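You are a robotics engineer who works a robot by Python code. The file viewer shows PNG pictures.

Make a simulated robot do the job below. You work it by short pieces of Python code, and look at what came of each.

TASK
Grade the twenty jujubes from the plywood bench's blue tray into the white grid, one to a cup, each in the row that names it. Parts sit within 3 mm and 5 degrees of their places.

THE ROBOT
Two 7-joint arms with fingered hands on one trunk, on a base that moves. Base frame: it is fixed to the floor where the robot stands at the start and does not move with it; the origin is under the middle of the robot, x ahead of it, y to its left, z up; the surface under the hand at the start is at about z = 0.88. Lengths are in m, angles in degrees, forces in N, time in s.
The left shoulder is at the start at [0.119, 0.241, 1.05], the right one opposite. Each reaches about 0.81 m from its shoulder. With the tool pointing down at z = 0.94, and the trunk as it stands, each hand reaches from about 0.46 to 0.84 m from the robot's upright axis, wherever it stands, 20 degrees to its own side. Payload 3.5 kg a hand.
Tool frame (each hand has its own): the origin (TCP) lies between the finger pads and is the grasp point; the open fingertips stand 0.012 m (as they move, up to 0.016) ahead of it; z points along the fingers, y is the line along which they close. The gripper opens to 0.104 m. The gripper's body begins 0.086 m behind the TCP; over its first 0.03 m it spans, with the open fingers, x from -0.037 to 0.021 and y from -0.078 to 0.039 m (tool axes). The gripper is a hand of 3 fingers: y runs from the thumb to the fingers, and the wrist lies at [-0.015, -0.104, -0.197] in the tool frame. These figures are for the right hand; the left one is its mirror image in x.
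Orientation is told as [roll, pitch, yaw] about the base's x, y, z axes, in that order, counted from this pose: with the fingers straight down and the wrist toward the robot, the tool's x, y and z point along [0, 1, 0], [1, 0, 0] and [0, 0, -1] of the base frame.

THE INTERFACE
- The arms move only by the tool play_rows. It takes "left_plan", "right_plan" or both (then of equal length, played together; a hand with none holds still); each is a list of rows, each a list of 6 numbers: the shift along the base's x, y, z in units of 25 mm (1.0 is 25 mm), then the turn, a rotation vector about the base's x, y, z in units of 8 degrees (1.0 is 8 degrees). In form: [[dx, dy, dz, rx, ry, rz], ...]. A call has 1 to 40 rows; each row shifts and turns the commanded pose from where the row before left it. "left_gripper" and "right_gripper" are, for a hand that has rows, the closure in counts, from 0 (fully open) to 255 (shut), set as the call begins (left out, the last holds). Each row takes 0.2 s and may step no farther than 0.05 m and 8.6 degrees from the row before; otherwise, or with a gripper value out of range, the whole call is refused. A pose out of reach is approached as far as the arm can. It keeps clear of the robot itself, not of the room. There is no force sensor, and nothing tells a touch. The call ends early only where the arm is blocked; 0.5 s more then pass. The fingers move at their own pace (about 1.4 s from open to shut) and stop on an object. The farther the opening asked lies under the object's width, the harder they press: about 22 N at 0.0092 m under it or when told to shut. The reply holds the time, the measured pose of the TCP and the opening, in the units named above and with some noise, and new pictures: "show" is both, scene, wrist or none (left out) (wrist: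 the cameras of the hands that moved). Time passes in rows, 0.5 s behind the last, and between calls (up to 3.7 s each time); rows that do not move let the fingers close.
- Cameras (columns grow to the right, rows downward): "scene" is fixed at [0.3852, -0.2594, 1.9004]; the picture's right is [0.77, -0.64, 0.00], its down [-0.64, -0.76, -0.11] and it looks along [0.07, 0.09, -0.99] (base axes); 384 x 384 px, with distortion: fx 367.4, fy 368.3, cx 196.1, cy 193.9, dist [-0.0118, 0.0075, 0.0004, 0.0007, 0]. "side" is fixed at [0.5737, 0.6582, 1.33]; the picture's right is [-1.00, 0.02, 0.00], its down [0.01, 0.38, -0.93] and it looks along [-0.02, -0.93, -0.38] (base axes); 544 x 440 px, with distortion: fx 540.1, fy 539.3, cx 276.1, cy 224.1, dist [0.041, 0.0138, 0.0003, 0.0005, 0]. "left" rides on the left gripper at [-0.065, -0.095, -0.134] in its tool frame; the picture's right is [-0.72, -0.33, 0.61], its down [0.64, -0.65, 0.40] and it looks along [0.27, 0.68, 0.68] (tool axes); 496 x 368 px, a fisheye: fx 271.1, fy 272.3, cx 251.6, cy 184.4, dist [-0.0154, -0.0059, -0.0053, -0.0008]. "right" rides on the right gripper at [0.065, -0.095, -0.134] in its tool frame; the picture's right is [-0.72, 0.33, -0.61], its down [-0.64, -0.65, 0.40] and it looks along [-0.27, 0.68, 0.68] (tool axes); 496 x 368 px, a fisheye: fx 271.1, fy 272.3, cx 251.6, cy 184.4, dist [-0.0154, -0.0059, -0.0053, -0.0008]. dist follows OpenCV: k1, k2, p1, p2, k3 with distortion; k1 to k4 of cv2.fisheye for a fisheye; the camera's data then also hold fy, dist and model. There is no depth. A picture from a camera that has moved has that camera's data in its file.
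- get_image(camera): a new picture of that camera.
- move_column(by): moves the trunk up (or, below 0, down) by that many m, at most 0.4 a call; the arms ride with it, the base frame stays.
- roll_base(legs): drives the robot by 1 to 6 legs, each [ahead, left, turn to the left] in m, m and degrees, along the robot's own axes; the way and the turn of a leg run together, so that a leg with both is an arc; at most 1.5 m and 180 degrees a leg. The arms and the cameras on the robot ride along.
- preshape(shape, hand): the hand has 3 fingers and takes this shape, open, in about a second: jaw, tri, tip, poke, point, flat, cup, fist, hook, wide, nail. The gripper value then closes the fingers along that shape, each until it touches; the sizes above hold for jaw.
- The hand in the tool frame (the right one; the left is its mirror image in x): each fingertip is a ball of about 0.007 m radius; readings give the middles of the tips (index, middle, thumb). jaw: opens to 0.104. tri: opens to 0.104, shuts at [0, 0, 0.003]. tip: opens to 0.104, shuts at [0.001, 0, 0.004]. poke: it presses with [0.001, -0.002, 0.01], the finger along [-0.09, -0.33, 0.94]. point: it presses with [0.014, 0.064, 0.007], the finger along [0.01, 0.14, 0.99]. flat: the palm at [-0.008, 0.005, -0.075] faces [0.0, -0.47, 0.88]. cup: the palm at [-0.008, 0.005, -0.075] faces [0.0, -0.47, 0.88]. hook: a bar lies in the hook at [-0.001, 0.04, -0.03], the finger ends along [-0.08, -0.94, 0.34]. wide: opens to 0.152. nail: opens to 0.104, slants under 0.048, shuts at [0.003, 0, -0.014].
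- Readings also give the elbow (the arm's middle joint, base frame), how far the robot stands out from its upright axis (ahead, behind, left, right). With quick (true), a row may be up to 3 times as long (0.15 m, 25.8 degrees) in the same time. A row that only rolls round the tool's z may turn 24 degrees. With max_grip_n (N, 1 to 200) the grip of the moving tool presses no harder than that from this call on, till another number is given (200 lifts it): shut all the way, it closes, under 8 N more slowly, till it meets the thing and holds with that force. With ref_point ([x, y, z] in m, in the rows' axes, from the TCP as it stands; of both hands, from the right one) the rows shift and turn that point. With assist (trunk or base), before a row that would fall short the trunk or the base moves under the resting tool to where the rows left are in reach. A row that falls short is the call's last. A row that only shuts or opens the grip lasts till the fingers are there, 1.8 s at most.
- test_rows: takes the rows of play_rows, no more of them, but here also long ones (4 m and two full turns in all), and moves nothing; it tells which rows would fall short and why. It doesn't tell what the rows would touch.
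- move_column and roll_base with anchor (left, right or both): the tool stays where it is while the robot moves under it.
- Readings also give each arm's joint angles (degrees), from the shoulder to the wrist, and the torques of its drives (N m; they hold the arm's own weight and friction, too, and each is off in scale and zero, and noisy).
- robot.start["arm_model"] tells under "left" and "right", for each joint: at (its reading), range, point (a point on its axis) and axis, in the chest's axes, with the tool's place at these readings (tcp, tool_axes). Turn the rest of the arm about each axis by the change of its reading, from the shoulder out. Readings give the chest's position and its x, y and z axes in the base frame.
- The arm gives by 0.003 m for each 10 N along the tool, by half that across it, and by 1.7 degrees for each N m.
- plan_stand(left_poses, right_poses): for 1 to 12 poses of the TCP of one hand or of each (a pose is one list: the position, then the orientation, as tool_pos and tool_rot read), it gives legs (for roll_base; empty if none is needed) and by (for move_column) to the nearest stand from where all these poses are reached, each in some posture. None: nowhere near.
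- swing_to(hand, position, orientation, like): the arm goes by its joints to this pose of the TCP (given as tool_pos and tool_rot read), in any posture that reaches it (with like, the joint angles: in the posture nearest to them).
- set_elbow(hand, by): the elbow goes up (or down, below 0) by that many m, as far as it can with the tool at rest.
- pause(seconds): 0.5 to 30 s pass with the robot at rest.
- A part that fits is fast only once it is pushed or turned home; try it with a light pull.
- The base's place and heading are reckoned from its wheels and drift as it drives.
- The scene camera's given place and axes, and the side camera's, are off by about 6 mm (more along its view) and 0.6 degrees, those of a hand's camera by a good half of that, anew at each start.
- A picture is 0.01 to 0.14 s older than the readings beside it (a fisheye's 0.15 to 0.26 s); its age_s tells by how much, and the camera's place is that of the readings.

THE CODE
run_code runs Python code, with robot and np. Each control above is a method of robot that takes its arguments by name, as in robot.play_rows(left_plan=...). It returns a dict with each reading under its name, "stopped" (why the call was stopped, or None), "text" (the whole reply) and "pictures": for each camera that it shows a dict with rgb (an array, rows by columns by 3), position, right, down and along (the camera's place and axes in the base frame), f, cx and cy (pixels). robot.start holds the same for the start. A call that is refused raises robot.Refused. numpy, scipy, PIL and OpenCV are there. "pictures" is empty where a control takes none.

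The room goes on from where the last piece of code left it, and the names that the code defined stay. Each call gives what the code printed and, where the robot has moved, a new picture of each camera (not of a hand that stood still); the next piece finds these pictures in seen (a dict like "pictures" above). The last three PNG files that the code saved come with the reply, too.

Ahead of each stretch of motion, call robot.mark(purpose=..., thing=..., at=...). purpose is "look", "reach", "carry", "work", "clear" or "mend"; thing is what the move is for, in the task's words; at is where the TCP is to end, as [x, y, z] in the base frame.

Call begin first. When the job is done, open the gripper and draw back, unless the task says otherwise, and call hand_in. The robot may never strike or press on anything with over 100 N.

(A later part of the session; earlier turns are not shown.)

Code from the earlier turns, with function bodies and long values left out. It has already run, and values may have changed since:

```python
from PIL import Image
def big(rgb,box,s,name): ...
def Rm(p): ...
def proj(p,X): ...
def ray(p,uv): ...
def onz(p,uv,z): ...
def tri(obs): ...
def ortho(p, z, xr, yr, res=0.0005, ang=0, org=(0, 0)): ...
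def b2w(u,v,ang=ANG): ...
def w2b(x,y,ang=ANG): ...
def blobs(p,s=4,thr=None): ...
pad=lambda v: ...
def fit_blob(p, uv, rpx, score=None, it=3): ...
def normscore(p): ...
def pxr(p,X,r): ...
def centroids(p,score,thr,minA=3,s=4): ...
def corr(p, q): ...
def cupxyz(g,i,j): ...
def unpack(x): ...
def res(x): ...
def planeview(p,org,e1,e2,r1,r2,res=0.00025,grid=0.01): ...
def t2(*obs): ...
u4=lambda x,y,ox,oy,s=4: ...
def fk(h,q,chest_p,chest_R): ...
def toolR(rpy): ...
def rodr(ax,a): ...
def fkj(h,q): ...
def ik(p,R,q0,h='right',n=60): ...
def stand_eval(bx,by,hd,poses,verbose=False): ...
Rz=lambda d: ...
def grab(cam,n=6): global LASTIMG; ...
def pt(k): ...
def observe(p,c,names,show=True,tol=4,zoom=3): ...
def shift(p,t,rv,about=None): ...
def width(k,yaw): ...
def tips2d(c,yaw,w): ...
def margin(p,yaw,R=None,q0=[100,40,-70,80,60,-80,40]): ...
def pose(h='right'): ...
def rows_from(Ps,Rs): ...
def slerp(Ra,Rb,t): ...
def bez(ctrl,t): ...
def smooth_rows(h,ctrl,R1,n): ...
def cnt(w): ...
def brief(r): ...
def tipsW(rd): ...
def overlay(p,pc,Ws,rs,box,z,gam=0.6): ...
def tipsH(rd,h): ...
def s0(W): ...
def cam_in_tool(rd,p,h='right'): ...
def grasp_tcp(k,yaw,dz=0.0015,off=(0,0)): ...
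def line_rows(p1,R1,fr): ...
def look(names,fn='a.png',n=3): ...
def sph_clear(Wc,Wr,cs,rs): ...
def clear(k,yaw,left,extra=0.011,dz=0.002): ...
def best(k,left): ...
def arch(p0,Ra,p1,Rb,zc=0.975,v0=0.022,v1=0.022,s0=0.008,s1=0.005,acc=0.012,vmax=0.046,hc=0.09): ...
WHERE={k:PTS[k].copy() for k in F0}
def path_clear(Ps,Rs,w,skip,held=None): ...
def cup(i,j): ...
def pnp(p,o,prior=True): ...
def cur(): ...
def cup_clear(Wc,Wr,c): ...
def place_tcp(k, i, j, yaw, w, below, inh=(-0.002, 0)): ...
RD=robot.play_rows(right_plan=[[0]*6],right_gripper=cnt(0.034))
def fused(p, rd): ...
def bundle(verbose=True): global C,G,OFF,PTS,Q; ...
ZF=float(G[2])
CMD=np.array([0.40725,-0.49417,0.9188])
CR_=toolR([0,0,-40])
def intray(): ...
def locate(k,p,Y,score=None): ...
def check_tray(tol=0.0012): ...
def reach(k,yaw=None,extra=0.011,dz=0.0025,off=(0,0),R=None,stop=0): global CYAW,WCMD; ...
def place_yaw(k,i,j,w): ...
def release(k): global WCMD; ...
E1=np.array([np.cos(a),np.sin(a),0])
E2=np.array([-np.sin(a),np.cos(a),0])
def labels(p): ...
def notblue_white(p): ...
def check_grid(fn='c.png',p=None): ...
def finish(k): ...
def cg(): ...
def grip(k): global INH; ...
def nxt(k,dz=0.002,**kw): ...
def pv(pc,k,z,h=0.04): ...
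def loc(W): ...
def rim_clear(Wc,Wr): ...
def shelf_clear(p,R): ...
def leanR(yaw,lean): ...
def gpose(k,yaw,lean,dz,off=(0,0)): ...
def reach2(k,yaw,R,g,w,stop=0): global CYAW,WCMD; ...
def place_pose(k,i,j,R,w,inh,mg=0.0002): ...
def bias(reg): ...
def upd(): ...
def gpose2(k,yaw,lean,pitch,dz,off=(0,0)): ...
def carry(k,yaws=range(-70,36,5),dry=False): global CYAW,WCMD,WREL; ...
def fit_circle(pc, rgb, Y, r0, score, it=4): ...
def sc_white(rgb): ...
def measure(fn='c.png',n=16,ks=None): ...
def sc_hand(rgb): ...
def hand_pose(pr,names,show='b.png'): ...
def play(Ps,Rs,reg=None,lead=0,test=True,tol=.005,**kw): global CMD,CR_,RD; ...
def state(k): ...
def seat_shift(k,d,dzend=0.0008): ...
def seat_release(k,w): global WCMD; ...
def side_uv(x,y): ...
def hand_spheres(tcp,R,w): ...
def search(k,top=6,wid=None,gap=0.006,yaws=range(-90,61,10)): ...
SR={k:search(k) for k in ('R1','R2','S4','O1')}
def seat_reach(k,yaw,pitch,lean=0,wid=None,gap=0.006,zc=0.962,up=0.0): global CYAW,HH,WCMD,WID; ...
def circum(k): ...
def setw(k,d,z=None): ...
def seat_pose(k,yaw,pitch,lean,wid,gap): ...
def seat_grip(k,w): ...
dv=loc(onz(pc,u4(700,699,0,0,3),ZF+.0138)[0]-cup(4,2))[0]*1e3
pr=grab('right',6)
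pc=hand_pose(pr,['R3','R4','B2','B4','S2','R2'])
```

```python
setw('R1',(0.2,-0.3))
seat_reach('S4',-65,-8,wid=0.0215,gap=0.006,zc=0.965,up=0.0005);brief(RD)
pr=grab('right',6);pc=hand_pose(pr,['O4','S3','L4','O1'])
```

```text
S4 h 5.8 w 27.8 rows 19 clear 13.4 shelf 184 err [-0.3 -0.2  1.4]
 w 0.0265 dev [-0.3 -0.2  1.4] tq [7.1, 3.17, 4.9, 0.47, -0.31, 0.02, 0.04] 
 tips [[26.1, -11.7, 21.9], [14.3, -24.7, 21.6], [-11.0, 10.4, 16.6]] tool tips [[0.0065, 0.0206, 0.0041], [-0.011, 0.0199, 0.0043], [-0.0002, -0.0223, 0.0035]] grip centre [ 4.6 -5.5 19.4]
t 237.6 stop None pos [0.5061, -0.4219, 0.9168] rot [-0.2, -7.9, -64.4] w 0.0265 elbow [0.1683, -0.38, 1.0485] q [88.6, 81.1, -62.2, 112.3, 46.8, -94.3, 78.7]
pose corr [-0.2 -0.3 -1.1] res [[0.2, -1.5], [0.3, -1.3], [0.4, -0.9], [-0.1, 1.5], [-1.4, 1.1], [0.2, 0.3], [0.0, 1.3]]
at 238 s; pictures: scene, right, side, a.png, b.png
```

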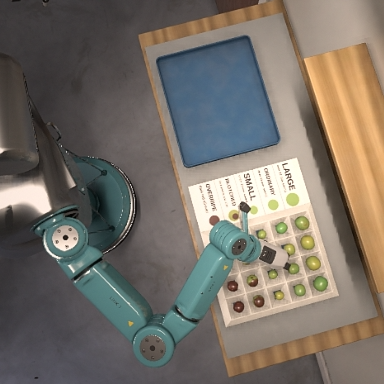

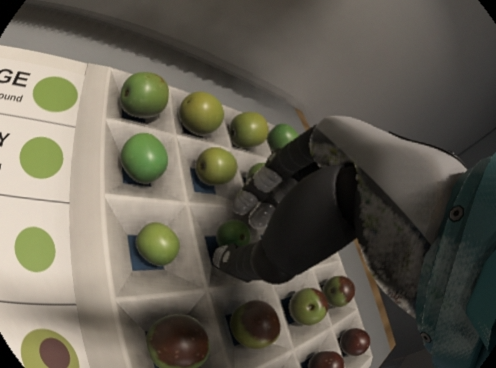

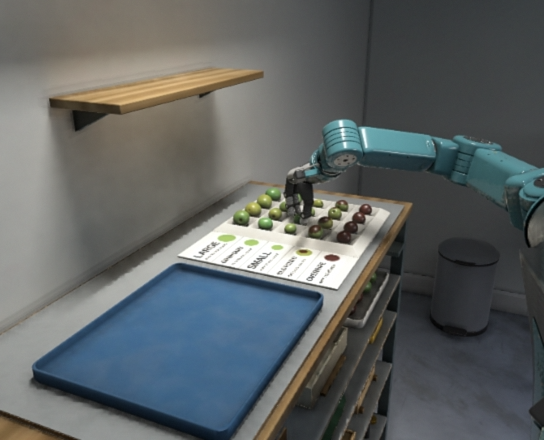

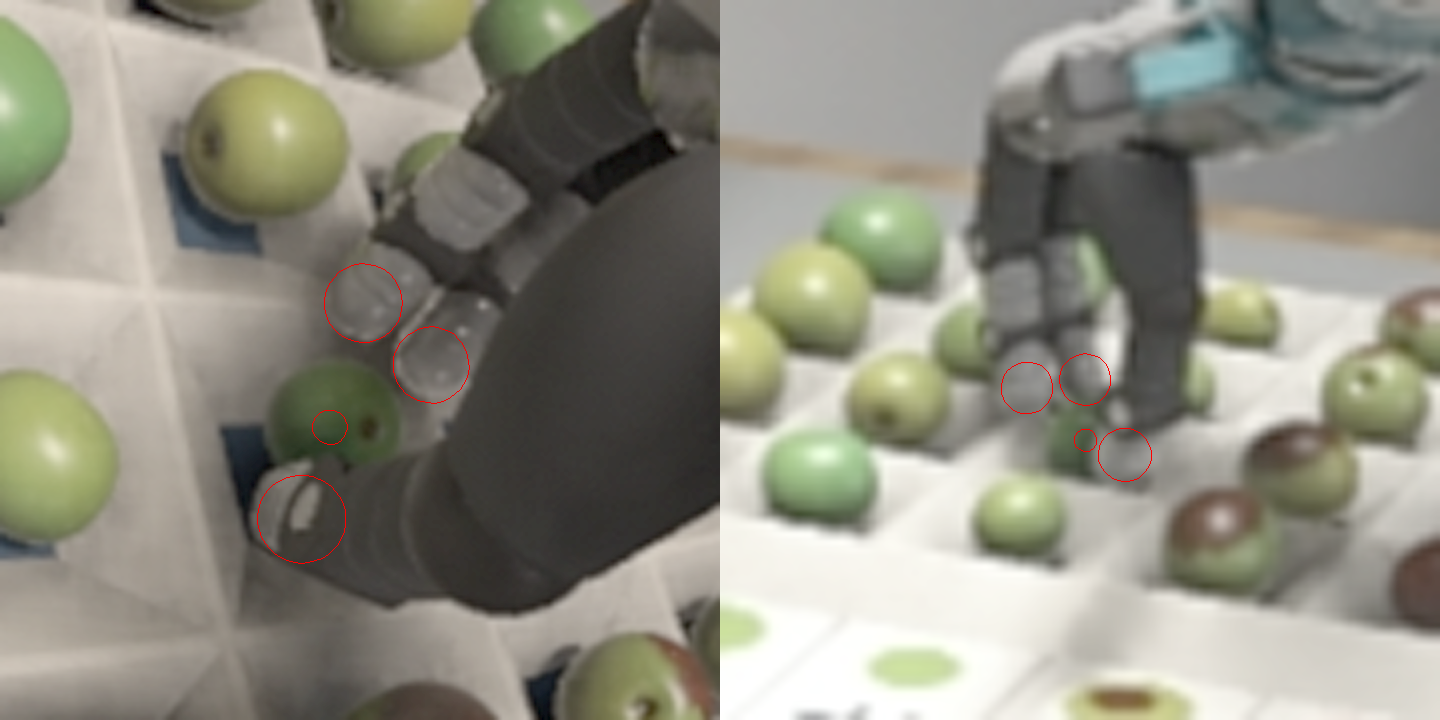

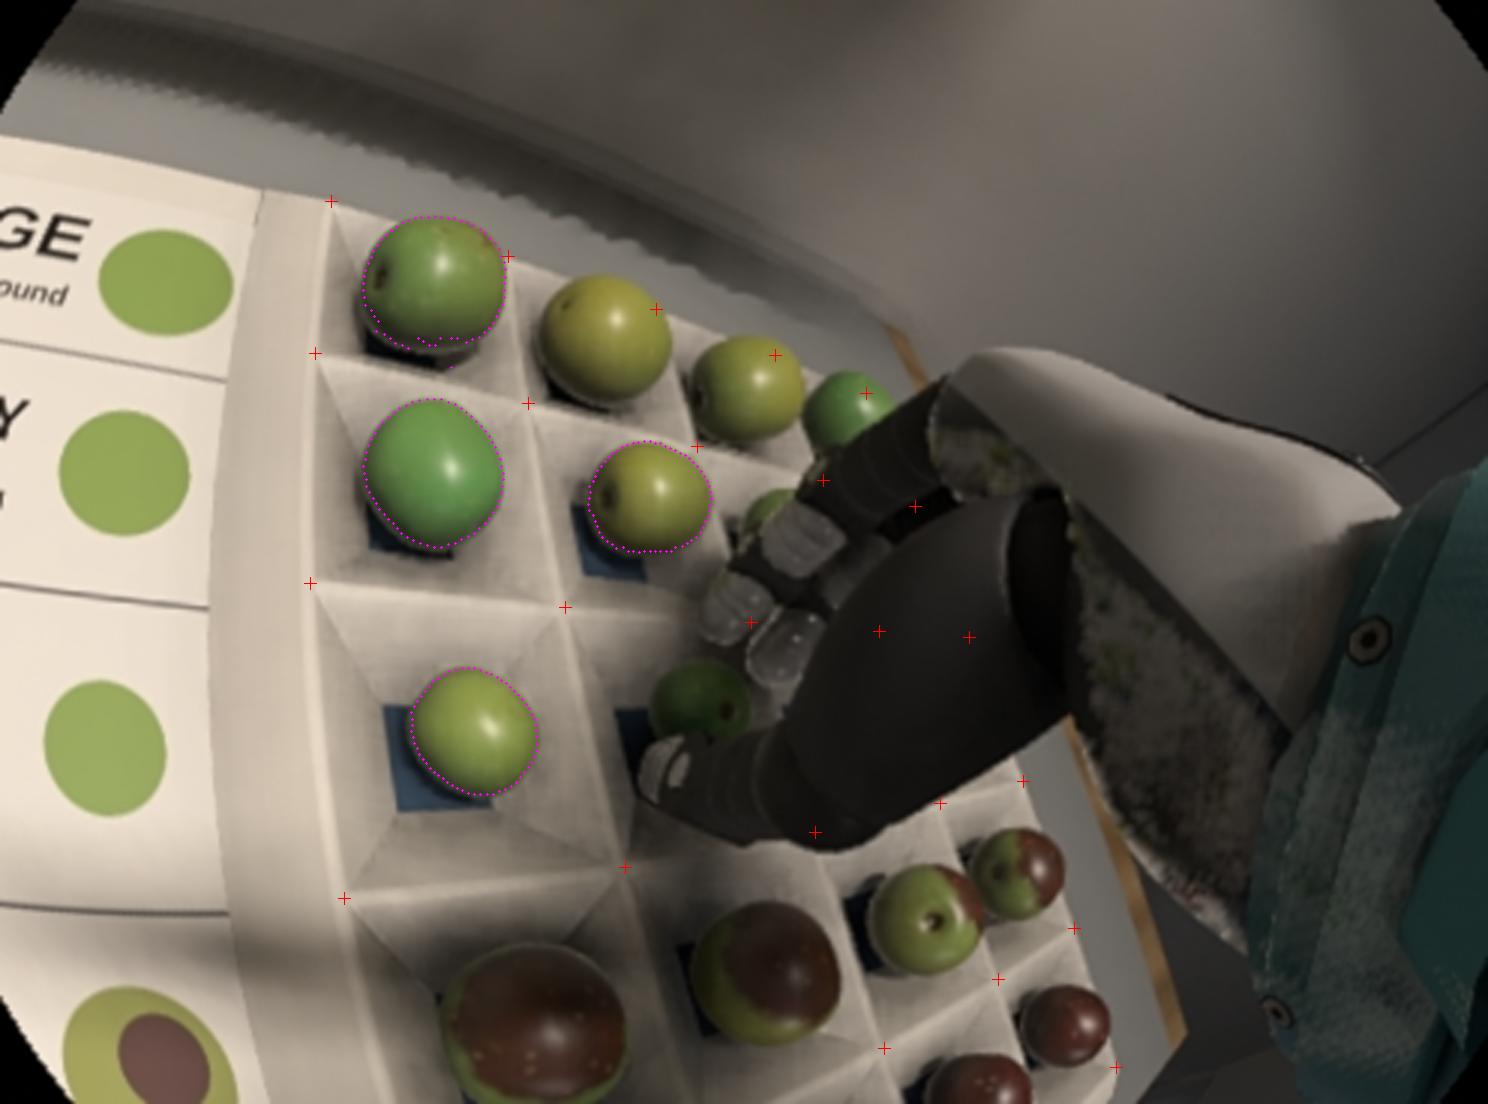

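```python
seat_grip('S4',0.0125)
pr=grab('right',6);pc=hand_pose(pr,['O4','S3','O1'])
Image.fromarray(overlay(pr,pc,[cup(2,j)+[0,0,.0115] for j in range(2)]+[cup(1,j)+[0,0,.0145] for j in range(2)],[.0112]*2+[.0148]*2,np.array([110,120,290,290]),6)).save('a.png')
```

```text
w 0.0166 dev [ 0.2  0.6 -0.3] tq [8.31, 2.99, 5.61, -0.02, -0.54, 0.11, 0.03] 
 tips [[20.7, -7.3, 20.0], [10.5, -20.6, 20.3], [-5.5, 6.9, 17.5]] tool tips [[0.0057, 0.0141, 0.0037], [-0.011, 0.0148, 0.0035], [-0.0001, -0.0152, 0.0023]] grip centre [ 4.7 -4.7 18.1]
 circum [ 4.7 -5.6]
pose corr [-0.3 -0.3 -1.2] res [[0.3, -1.4], [0.4, -1.1], [0.6, -0.7], [-0.1, 1.6], [-1.5, 1.3], [0.0, 1.2]]
at 239 s; pictures: scene, right, side, b.png, a.png
```

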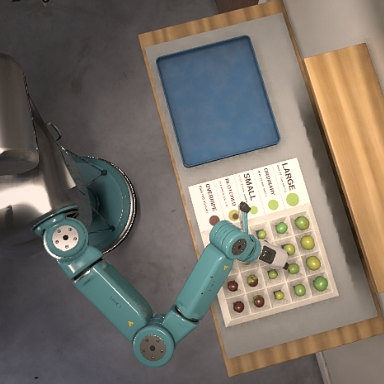

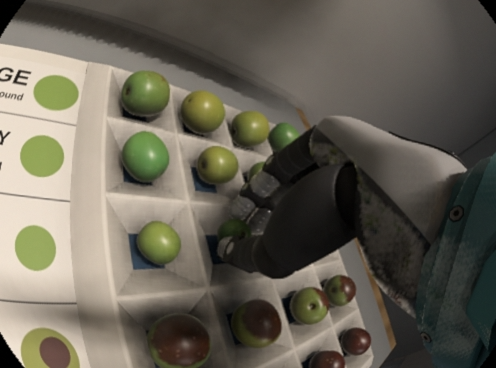

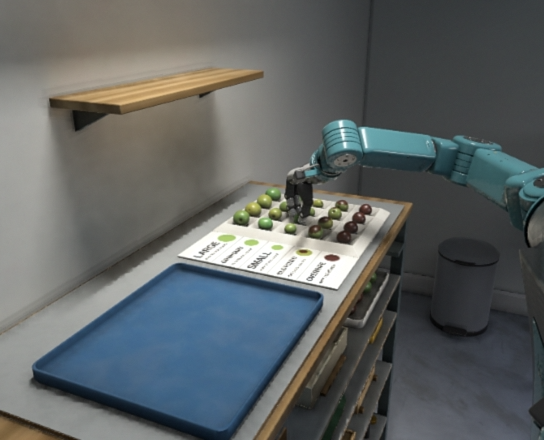

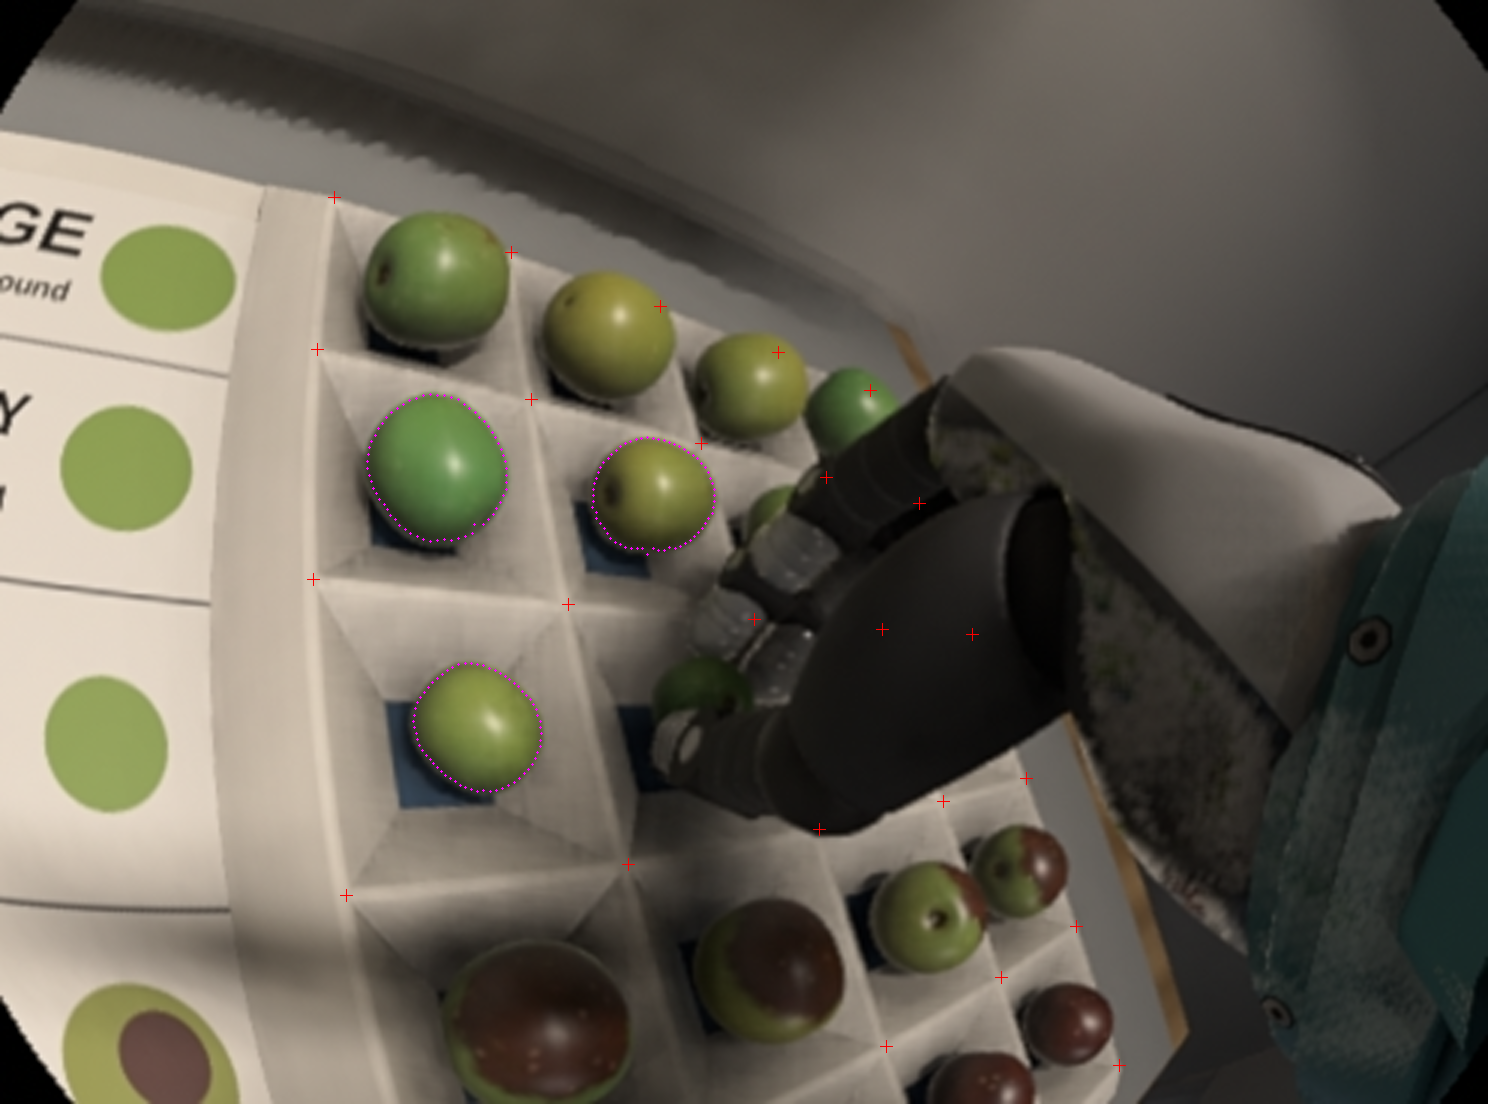

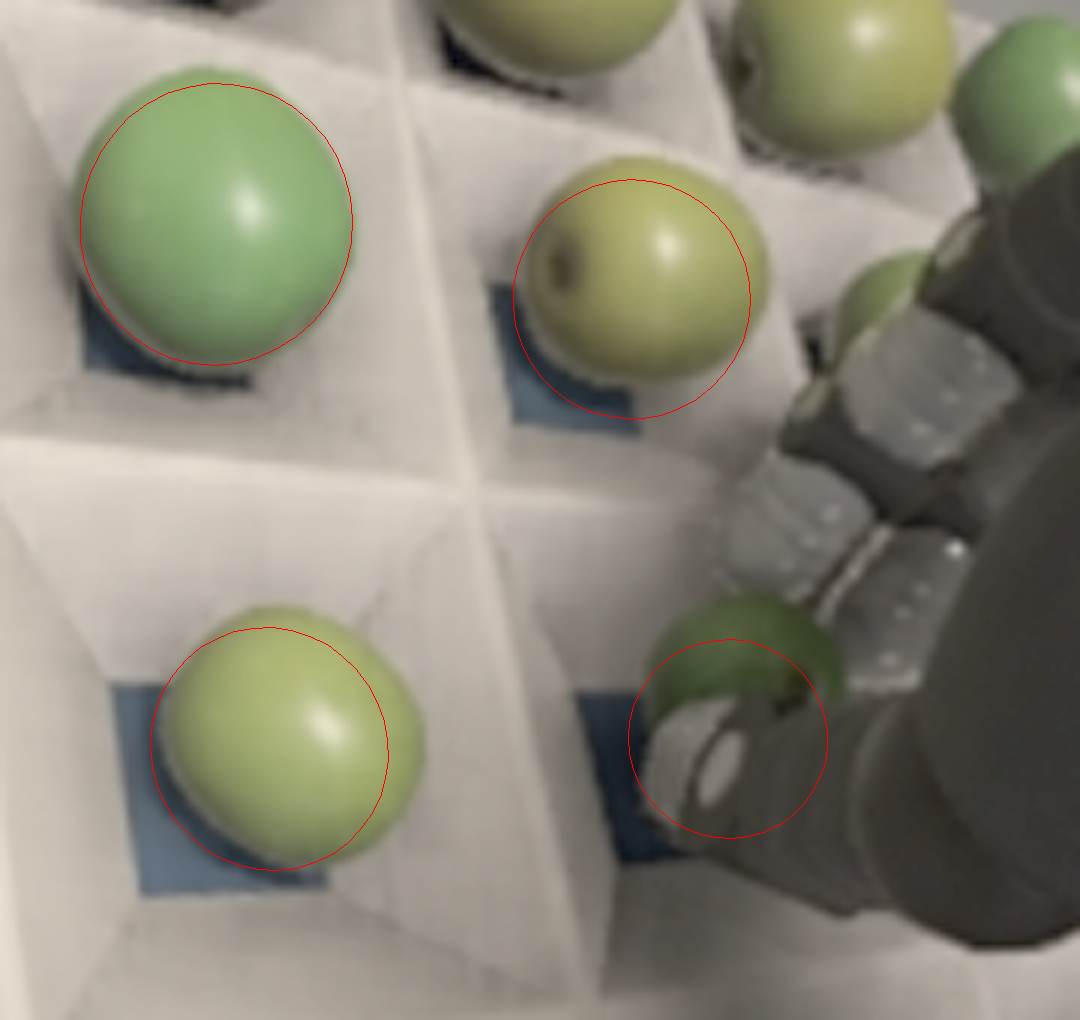

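```python
VIEWLOG=[(pc,pr)]
dv=loc(onz(pc,u4(747,695,110,120,6),ZF+.0118)[0]-cup(2,1))[0]*1e3;print(dv)
seat_shift('S4',(-5.8,4.4),dzend=0.0002);print(circum('S4'))
pr=grab('right',6);pc=hand_pose(pr,['O4','S3','O1'])
Image.fromarray(overlay(pr,pc,[cup(2,j)+[0,0,.0118] for j in range(2)]+[cup(1,j)+[0,0,.0145] for j in range(2)],[.0112]*2+[.0148]*2,np.array([110,120,290,290]),6)).save('a.png')
```

```text
[ 5.05128646 -4.37966418]
 w 0.0159 dev [ 0.4 -1.2 -0.5] tq [6.33, 2.76, 4.71, 0.68, -0.14, -0.07, 0.04] 
 tips [[14.9, -3.6, 19.6], [5.6, -17.8, 20.4], [-9.8, 9.2, 18.7]] tool tips [[0.0058, 0.0128, 0.004], [-0.011, 0.0148, 0.0035], [-0.0001, -0.0142, 0.0012]] grip centre [-0.2 -1.9 18.2]
[-0.69685546 -3.50900156]
pose corr [ 0.8 -1.  -0.3] res [[0.2, -1.6], [0.4, -1.4], [0.6, -0.8], [-0.1, 1.5], [-1.3, 1.0], [-0.0, 1.0]]
at 240 s; pictures: scene, right, side, b.png, a.png
```

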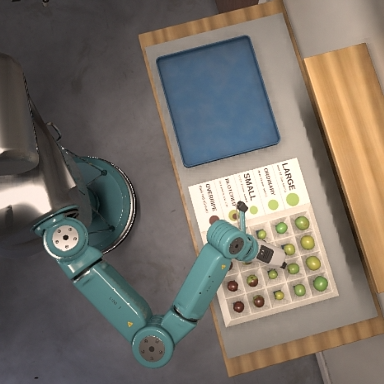

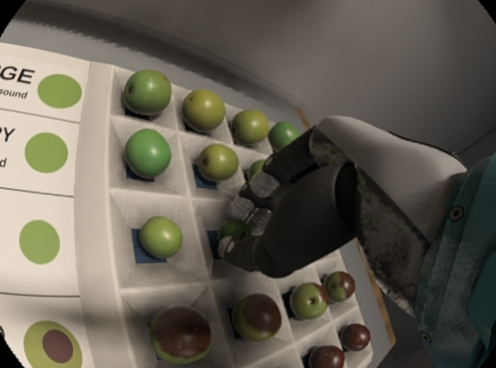

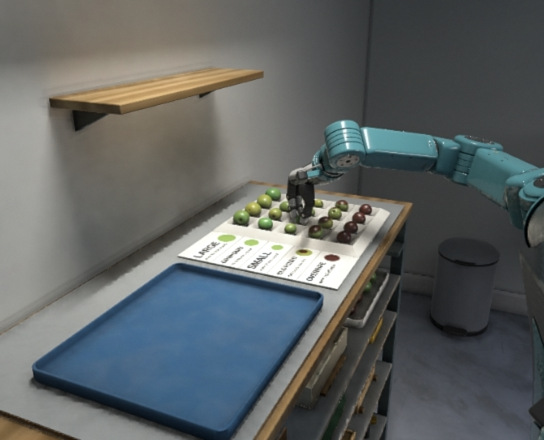

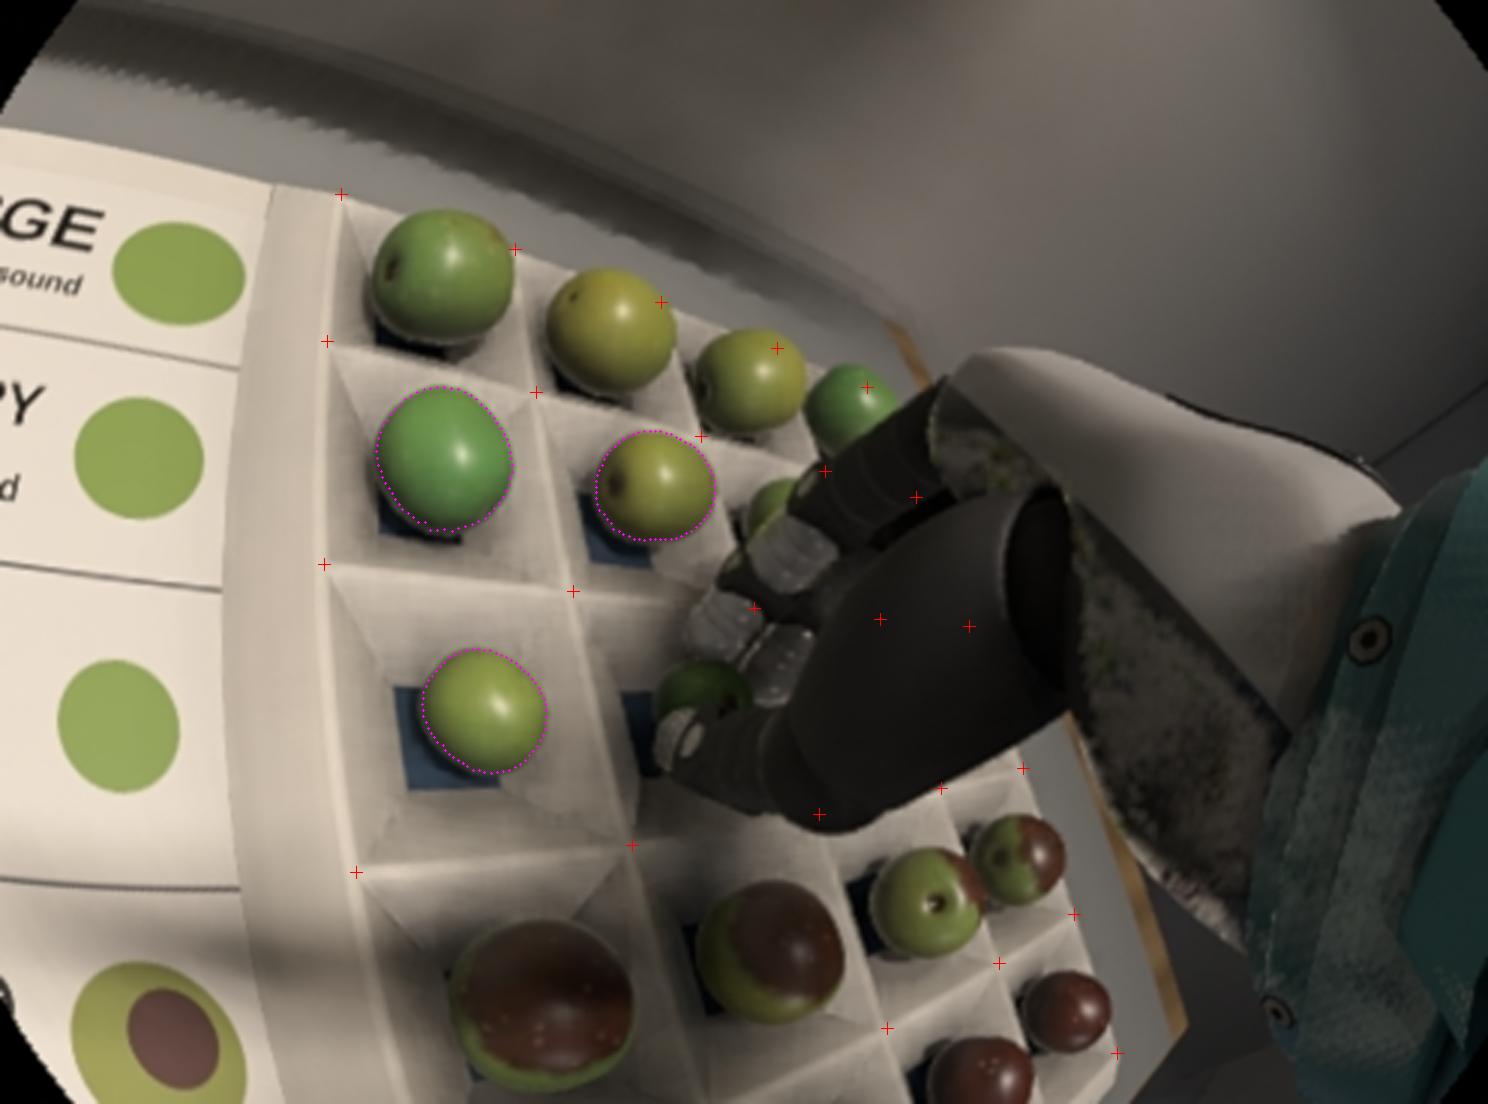

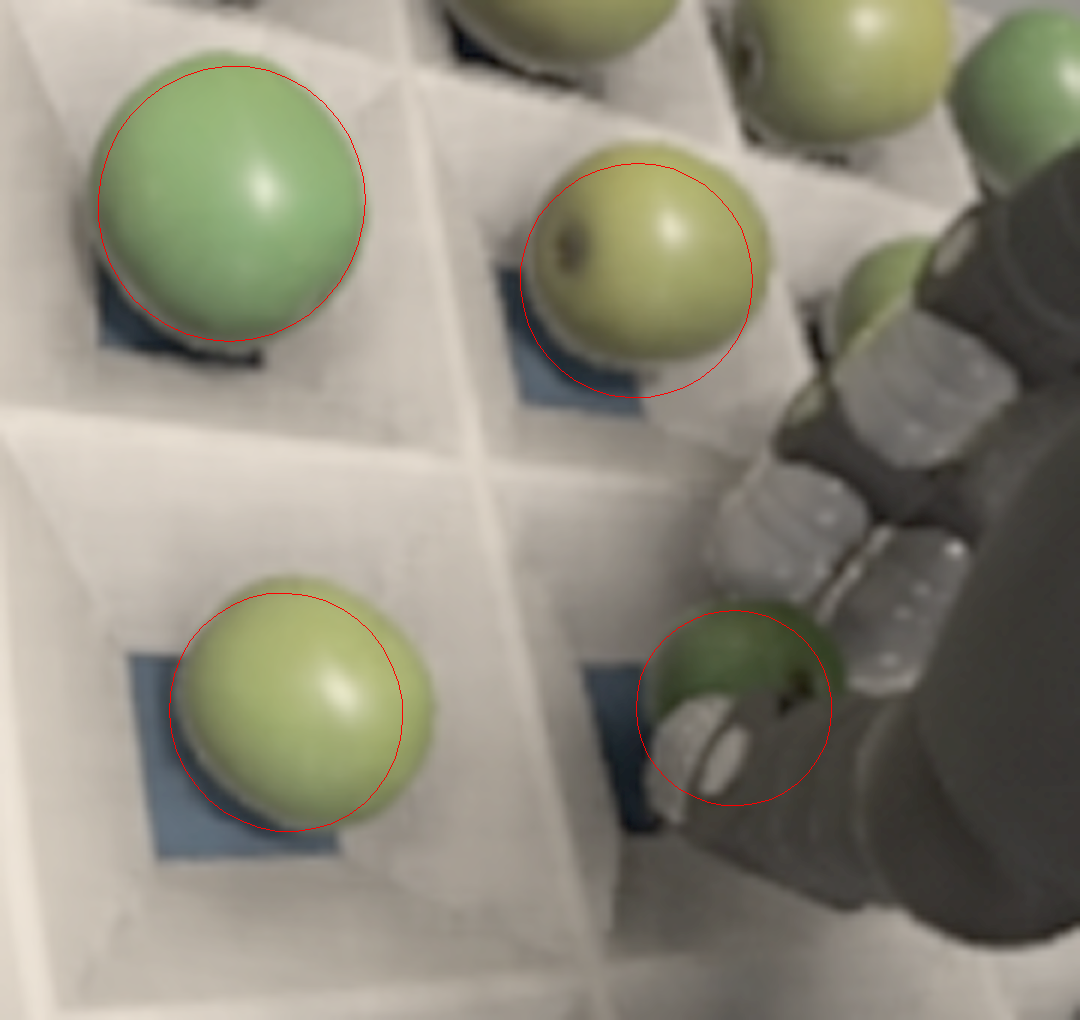

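```python
dv=loc(onz(pc,u4(750,697,110,120,6),ZF+.0118)[0]-cup(2,1))[0]*1e3;print(dv)
D=(-dv[0]*E1-dv[1]*E2)/1e3*0.8
play([CMD,CMD+D+[0,0,.0008]],[CR_]*2);state('S4')
pr=grab('right',6);pc=hand_pose(pr,['O4','S3','O1'])
v1=overlay(pr,pc,[cup(2,j)+[0,0,.0118] for j in range(2)],[.0112]*2,np.array([190,190,280,290]),8)
seat_release('S4',0.0225)
pr=grab('right',6);pc=hand_pose(pr,['O4','S3','O1']);VIEWLOG.append((pc,pr))
v2=overlay(pr,pc,[cup(2,j)+[0,0,.0118] for j in range(2)],[.0112]*2,np.array([170,190,260,290]),8)
Image.fromarray(np.hstack([v1,v2])).save('a.png')
```

```text
[ 1.2660659  -2.94913689]
 w 0.014 dev [ 0.1  0.1 -0.1] tq [7.92, 2.58, 5.34, 0.0, -0.3, 0.12, 0.01] 
 tips [[13.1, -0.2, 20.8], [2.8, -13.7, 21.9], [-12.4, 13.2, 18.5]] tool tips [[0.0058, 0.0128, 0.004], [-0.0111, 0.0137, 0.0031], [-0.0002, -0.0154, 0.0025]] grip centre [-2.   1.5 19.4]
pose corr [-1.1 -0.6 -1. ] res [[0.3, -1.2], [0.4, -1.0], [0.6, -0.6], [-0.1, 1.6], [-1.6, 1.3], [0.2, 1.1]]
pose corr [-0.1 -0.  -1. ] res [[0.2, -1.1], [0.4, -0.9], [0.5, -0.6], [-0.1, 1.3], [-1.4, 0.9], [-0.0, 1.1]]
at 242 s; pictures: scene, right, side, b.png, a.png
```

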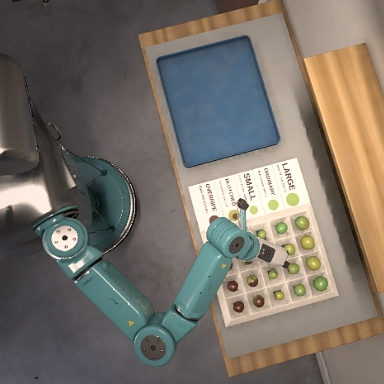

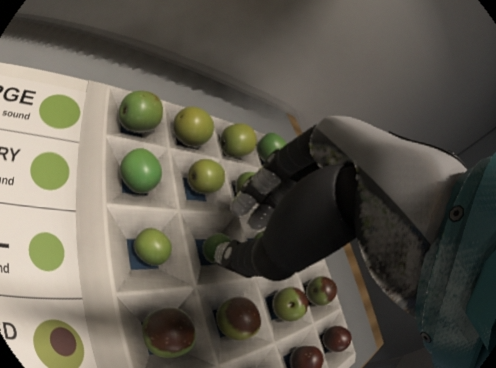

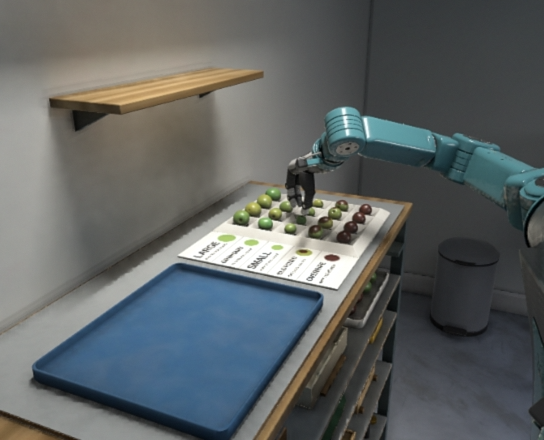

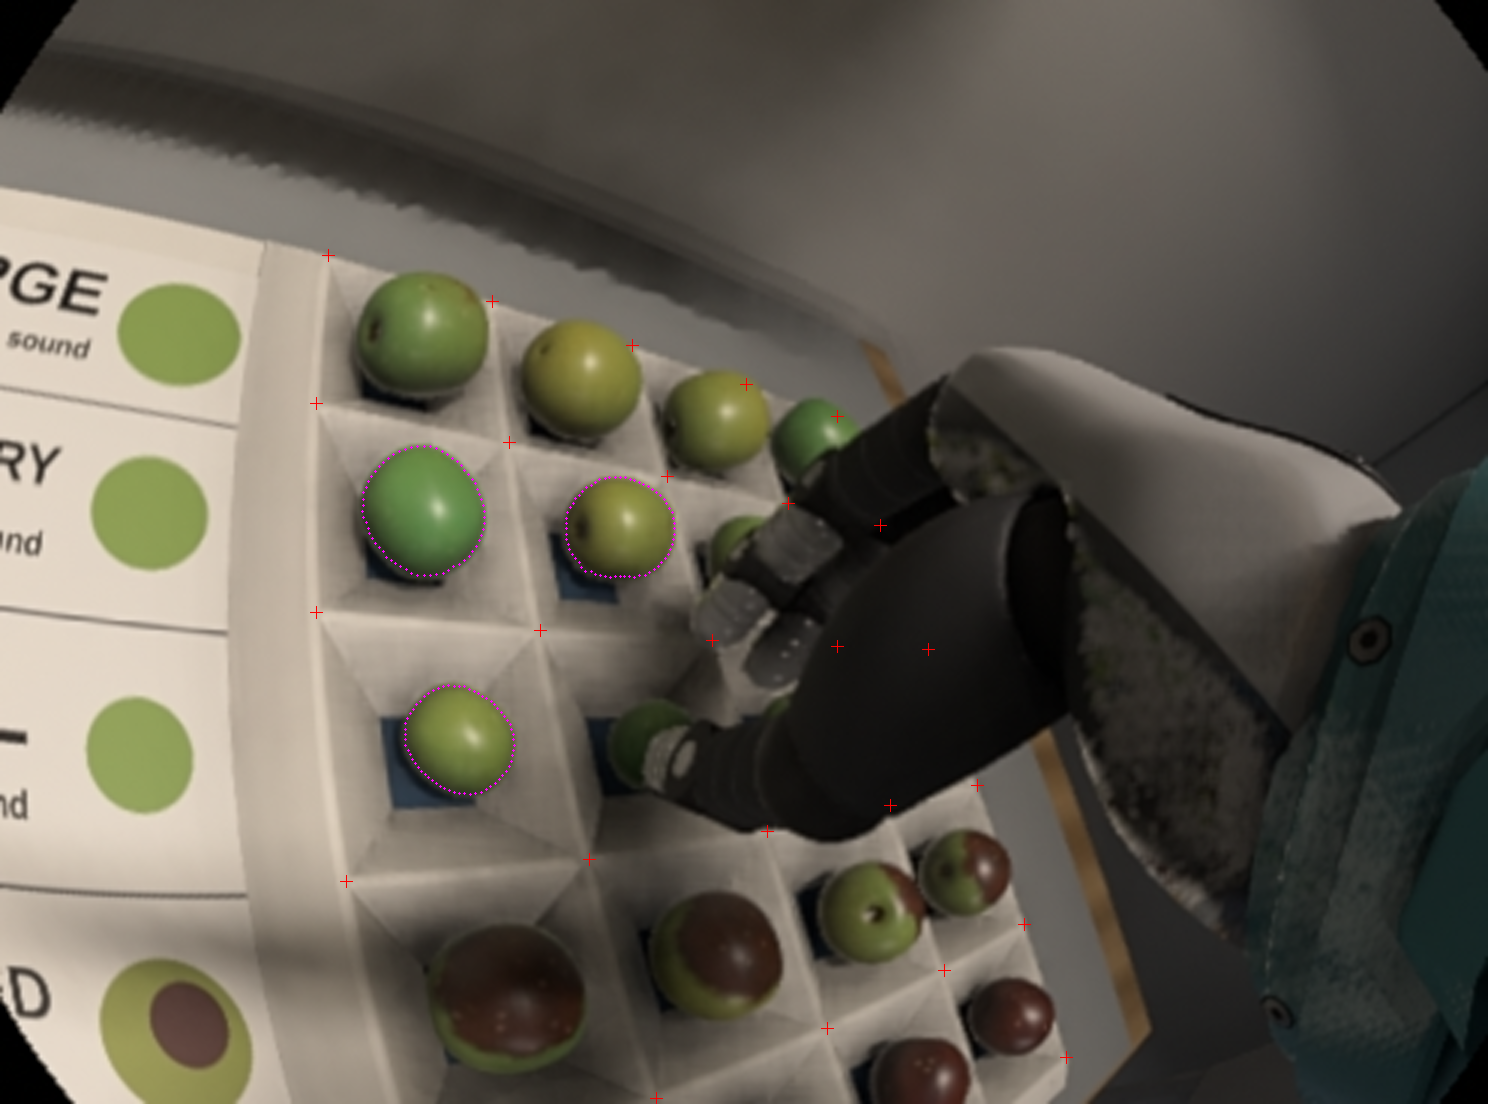

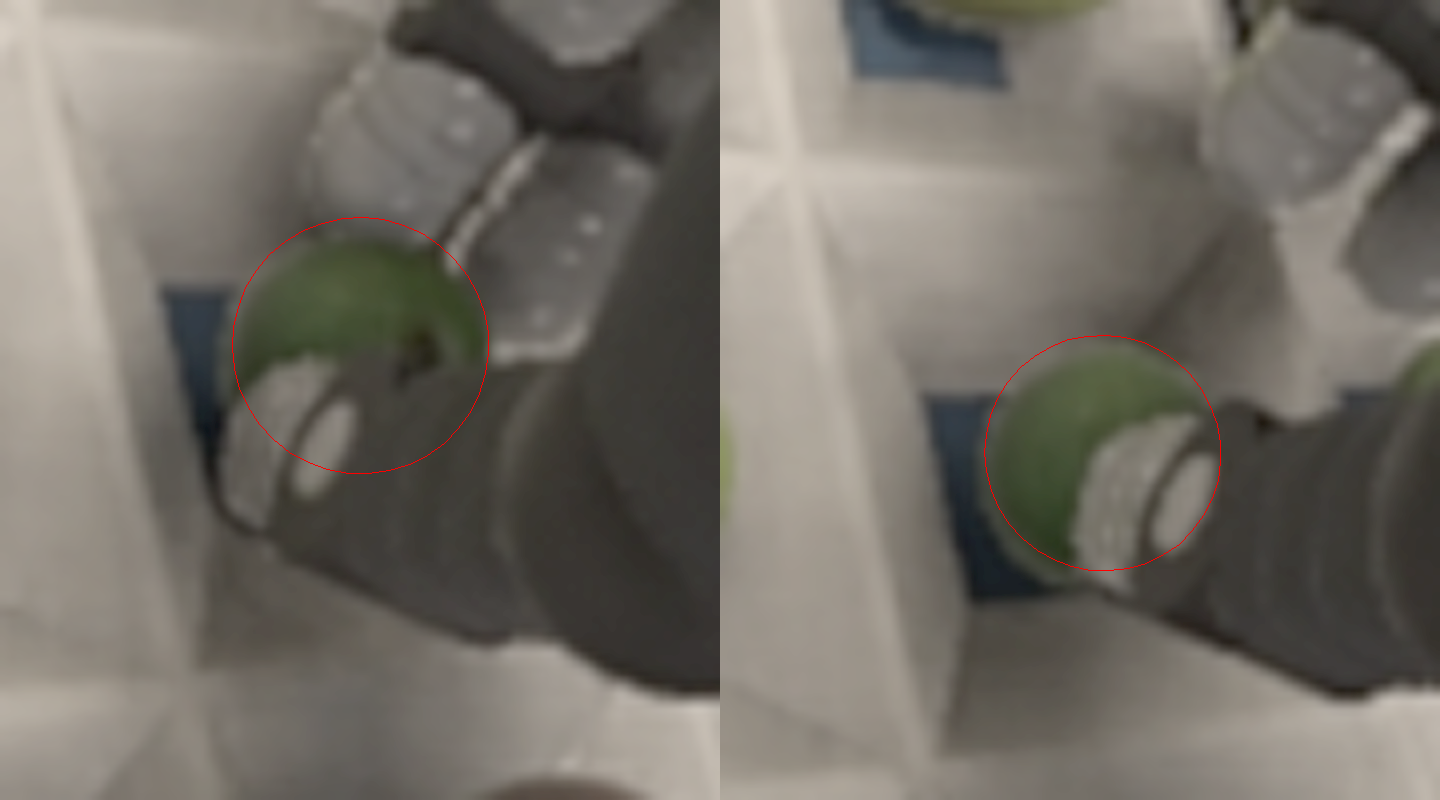

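```python
setw('S4',(-1.2,0),0.0118);setw('O1',(4.2,-3.8))
seat_reach('O1',-68,-6,wid=0.0295,gap=0.006,zc=0.958,up=0.0003)
pr=grab('right',6);pc=hand_pose(pr,['O4','S3','L4'])
Image.fromarray(overlay(pr,pc,[WHERE['O1'],cup(2,1)+[0,0,.0118],cup(2,0)+[0,0,.0118]],[.0148,.0112,.0112],np.array([130,170,300,368]),5)).save('c.png')
```

```text
O1 h 3.8 w 35.5 rows 6 clear 7.0 shelf 123 err [-0.6  0.5  1. ]
 w 0.0337 dev [-0.6  0.5  1. ] tq [8.2, 1.75, 4.36, 0.39, -0.12, 0.19, 0.07] 
 tips [[25.3, -14.5, 21.5], [14.5, -27.3, 21.6], [-14.1, 13.8, 17.5]] tool tips [[0.0057, 0.0238, 0.0044], [-0.0111, 0.0247, 0.0044], [-0.0006, -0.0244, 0.0032]] grip centre [ 2.4 -4.2 19.6]
pose corr [-0.1  0.5 -0.7] res [[0.3, -1.5], [-0.1, 0.6], [-0.9, 0.1], [0.5, 0.6]]
at 244 s; pictures: scene, right, side, a.png, b.png, c.png
```

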